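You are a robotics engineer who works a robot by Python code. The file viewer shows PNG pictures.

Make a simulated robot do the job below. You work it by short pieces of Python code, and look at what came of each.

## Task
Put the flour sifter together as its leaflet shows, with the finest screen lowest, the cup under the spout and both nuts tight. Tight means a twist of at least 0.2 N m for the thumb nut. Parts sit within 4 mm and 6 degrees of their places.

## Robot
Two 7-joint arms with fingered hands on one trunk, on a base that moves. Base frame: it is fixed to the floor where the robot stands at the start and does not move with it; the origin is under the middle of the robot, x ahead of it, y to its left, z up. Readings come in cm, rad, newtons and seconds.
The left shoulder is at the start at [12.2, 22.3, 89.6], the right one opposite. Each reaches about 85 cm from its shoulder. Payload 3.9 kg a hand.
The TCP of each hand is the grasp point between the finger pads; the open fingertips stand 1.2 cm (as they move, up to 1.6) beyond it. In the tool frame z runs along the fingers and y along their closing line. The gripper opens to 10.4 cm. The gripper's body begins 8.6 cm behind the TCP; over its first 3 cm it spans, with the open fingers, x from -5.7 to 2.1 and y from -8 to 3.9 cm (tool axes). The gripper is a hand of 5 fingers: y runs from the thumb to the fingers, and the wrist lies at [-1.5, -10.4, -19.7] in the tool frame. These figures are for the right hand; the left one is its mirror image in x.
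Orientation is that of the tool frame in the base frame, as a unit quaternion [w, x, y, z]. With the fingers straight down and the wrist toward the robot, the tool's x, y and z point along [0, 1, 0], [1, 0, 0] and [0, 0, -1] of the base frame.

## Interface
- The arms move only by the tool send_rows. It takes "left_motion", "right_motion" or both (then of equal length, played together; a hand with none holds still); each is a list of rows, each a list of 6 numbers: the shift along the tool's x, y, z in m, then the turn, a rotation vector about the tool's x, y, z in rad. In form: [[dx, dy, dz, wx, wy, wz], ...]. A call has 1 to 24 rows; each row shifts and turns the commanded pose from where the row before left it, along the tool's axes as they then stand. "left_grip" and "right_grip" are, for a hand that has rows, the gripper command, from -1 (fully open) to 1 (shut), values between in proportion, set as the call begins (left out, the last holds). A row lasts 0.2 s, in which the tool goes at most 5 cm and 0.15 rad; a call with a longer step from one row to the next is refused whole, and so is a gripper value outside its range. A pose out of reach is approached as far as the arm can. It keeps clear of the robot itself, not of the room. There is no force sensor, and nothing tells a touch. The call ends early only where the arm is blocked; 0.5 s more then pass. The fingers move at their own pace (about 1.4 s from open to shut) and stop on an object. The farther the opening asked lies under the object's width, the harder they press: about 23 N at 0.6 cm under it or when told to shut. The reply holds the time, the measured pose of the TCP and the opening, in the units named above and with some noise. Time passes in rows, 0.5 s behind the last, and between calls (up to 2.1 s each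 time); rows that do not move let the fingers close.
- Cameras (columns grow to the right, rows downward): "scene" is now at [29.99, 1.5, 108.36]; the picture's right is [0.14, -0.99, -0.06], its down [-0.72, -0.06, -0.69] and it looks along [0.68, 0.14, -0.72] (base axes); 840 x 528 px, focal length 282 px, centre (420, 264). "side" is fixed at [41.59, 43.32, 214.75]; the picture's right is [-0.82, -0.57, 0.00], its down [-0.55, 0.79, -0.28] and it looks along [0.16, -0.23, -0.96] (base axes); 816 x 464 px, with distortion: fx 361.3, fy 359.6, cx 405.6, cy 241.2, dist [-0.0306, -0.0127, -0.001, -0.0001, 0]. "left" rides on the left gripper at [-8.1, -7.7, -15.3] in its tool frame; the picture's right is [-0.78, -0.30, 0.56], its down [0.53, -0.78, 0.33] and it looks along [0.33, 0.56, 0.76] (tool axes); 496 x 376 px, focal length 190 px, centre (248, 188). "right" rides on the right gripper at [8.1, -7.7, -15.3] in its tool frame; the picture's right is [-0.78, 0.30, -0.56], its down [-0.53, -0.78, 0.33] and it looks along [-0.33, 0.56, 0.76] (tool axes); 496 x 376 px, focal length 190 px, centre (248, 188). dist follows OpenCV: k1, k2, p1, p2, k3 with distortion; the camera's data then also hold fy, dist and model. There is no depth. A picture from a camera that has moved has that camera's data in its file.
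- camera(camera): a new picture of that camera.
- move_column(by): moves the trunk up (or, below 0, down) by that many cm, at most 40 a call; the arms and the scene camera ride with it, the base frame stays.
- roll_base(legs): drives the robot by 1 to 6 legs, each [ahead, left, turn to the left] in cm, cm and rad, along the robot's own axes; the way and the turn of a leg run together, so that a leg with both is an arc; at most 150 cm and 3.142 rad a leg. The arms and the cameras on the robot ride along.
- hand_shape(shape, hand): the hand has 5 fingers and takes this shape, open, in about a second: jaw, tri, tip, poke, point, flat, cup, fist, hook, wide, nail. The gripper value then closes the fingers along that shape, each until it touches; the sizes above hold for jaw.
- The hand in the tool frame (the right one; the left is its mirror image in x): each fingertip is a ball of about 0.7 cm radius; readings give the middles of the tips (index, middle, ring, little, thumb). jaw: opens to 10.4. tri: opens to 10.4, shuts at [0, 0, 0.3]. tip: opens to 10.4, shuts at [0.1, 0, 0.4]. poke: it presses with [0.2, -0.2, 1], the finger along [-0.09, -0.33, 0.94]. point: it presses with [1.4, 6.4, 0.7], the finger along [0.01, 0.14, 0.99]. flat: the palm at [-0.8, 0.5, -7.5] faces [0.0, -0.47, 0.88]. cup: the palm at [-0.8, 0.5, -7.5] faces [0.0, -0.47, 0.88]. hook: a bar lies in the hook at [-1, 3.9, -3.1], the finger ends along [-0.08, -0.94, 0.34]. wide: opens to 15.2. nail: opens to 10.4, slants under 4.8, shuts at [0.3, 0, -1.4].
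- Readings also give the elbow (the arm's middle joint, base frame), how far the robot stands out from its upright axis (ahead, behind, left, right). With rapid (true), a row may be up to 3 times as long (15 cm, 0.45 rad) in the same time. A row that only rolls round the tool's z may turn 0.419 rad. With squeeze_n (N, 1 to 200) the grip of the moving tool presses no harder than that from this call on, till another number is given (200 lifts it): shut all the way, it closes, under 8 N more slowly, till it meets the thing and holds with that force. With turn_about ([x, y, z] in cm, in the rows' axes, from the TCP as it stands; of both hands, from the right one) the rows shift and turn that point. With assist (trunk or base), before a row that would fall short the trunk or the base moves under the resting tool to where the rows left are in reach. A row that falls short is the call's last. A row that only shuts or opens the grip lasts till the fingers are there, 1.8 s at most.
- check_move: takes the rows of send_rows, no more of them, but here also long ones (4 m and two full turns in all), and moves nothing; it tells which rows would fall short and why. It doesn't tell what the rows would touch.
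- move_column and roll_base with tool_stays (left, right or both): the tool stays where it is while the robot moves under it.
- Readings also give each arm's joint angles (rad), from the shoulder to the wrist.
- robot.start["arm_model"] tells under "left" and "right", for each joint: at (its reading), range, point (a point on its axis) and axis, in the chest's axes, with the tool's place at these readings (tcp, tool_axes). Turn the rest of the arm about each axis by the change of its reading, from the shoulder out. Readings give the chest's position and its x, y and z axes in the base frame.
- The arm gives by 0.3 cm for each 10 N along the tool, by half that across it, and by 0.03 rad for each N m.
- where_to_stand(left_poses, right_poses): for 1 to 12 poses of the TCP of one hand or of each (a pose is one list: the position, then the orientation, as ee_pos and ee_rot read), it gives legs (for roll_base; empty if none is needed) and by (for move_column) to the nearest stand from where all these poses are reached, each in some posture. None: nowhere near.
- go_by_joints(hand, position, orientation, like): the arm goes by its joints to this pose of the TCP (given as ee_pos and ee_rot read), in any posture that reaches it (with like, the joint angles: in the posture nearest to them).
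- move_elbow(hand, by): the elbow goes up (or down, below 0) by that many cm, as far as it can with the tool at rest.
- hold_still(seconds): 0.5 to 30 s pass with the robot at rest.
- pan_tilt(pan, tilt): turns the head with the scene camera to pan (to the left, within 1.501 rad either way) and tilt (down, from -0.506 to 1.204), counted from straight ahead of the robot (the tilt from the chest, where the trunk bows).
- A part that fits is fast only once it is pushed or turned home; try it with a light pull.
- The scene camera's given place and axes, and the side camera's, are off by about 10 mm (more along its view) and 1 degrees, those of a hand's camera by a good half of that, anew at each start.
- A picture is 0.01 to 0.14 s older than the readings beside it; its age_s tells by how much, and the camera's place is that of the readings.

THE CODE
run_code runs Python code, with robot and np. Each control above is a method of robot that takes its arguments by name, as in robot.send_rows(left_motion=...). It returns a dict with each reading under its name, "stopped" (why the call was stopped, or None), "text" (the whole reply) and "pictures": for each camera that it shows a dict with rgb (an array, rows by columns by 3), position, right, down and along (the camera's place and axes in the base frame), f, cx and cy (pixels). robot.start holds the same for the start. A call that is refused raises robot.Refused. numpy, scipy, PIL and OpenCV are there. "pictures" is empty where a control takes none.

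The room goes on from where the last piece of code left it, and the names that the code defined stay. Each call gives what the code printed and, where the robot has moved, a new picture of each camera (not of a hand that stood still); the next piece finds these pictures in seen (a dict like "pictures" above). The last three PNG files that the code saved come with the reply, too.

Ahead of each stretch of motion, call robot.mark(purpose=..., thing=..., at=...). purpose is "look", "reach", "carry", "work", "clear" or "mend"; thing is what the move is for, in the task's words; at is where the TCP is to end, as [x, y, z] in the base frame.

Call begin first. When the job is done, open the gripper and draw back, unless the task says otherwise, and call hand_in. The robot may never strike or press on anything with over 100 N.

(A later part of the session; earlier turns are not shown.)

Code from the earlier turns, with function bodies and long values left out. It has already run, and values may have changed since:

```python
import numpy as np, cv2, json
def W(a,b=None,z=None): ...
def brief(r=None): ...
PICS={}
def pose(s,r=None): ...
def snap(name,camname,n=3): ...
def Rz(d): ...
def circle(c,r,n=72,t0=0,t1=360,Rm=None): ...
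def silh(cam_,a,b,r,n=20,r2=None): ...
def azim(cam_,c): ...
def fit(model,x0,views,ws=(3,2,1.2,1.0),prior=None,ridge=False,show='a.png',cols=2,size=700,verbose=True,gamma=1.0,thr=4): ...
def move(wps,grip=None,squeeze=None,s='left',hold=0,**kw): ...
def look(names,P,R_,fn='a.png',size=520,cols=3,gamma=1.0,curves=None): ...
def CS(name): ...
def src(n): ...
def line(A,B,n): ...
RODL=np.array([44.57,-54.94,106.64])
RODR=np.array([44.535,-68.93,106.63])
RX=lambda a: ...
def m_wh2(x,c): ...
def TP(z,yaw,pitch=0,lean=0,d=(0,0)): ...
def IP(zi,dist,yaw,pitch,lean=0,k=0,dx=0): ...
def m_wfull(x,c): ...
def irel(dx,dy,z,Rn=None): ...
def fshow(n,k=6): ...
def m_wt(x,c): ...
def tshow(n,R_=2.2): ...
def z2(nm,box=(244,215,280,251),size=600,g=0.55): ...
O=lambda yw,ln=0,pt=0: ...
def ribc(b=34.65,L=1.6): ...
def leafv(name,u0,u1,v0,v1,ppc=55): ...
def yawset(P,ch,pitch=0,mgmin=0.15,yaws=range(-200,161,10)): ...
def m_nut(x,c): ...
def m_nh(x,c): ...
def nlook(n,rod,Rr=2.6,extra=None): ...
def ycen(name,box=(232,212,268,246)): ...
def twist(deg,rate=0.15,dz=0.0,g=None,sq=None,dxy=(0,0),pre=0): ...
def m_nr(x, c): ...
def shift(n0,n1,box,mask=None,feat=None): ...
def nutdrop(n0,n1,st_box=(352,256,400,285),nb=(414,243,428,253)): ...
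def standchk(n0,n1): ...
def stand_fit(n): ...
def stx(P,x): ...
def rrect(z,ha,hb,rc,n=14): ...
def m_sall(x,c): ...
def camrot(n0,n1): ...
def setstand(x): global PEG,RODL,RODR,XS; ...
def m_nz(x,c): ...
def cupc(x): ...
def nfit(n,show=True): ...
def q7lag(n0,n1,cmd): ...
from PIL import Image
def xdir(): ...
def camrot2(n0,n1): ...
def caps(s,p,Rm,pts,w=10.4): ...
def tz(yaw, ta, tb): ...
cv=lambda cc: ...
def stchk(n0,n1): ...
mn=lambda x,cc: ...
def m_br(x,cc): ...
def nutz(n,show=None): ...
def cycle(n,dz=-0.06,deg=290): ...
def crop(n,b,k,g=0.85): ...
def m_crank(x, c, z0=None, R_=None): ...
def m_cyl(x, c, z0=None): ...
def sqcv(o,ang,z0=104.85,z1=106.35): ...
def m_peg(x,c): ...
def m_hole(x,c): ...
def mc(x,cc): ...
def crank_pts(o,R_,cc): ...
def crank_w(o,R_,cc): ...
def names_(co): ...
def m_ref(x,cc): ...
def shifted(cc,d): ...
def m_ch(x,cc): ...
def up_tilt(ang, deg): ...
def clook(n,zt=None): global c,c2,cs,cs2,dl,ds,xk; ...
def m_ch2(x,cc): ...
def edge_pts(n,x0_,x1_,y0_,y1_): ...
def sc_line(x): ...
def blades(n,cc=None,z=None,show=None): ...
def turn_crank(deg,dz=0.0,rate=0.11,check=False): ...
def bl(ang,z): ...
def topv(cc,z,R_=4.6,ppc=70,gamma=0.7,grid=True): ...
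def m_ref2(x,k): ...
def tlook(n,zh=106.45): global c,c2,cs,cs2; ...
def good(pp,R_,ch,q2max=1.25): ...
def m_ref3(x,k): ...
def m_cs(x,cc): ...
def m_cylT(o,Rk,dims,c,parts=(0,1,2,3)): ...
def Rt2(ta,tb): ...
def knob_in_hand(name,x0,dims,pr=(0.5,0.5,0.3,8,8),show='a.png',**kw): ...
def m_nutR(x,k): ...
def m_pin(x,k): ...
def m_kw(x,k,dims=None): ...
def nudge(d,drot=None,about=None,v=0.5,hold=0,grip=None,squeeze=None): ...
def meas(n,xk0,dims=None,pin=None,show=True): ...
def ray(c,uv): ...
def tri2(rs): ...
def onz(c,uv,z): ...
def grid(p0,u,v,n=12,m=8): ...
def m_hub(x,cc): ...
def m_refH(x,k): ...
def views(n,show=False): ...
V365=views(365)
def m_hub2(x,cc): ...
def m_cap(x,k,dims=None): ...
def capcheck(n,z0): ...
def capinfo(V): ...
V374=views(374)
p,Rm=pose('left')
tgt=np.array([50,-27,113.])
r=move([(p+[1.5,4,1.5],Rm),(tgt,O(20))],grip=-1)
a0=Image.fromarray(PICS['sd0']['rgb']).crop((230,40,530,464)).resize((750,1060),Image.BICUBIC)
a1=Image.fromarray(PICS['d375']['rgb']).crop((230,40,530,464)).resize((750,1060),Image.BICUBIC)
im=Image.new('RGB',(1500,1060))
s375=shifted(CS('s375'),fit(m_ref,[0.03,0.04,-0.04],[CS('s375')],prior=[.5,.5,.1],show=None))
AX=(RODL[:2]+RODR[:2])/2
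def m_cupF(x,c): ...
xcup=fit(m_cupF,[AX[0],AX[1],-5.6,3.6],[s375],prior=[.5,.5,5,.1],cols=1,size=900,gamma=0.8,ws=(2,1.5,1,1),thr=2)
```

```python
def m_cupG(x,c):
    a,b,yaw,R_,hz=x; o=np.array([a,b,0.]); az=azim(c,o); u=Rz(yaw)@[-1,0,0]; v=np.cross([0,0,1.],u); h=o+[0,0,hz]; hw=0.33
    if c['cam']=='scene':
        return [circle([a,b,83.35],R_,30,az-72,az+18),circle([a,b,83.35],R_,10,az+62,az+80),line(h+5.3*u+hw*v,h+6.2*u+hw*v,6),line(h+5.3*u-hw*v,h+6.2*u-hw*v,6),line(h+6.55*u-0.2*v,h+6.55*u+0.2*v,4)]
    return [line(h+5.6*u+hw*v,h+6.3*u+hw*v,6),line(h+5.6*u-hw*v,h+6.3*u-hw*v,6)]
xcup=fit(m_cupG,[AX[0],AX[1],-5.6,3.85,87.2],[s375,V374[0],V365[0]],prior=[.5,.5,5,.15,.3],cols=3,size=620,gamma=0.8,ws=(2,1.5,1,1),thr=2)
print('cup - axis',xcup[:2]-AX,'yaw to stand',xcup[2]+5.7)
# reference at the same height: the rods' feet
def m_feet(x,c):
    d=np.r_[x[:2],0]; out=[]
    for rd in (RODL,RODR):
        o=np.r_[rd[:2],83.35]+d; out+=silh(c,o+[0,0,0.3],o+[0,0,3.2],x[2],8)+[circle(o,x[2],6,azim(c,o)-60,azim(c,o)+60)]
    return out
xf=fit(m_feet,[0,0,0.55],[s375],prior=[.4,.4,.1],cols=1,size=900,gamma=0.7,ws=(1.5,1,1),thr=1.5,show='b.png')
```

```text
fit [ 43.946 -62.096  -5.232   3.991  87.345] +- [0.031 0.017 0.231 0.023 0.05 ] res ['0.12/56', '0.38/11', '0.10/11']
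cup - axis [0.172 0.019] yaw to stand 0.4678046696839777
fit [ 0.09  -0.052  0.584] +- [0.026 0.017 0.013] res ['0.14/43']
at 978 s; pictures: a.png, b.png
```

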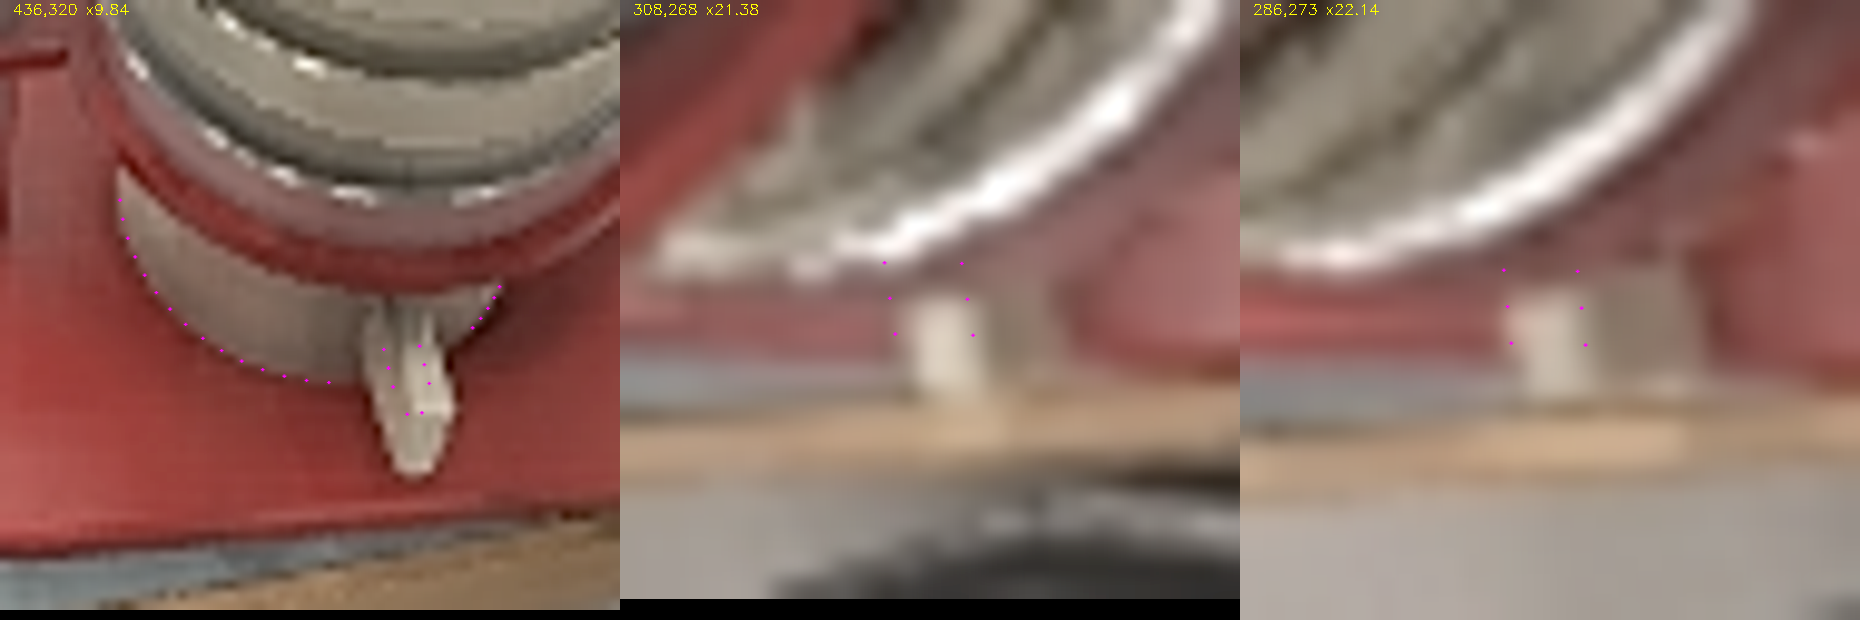

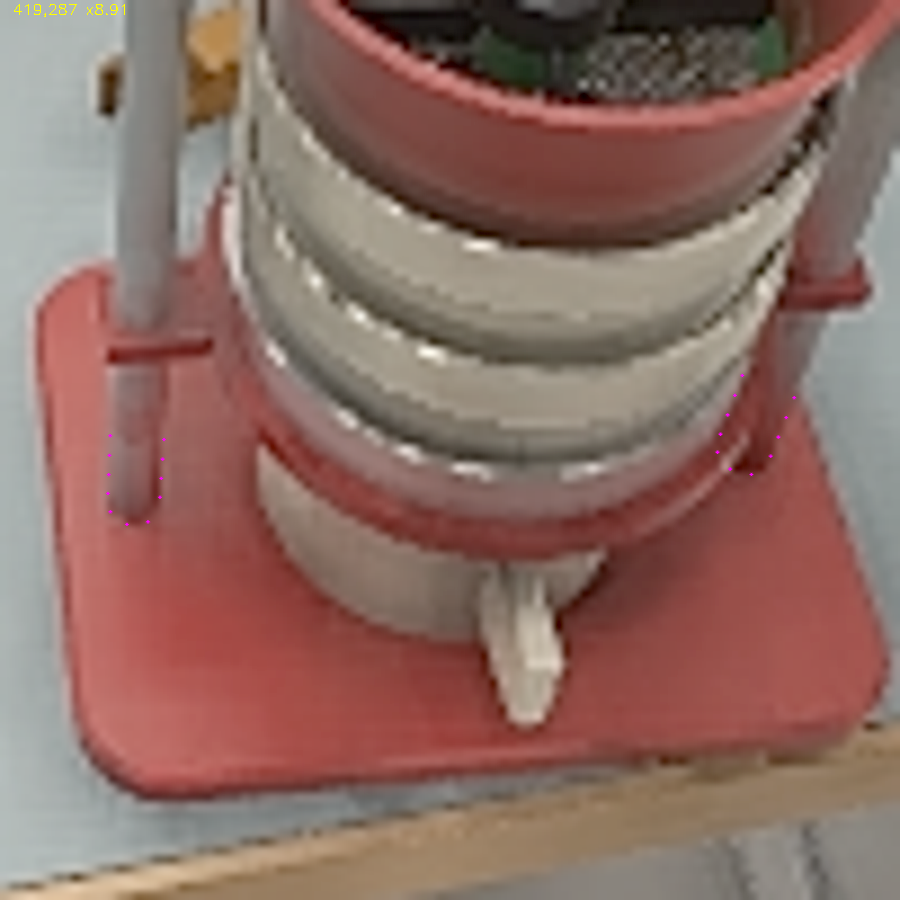

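Request:
hand_in()

```text
Handed in.
```

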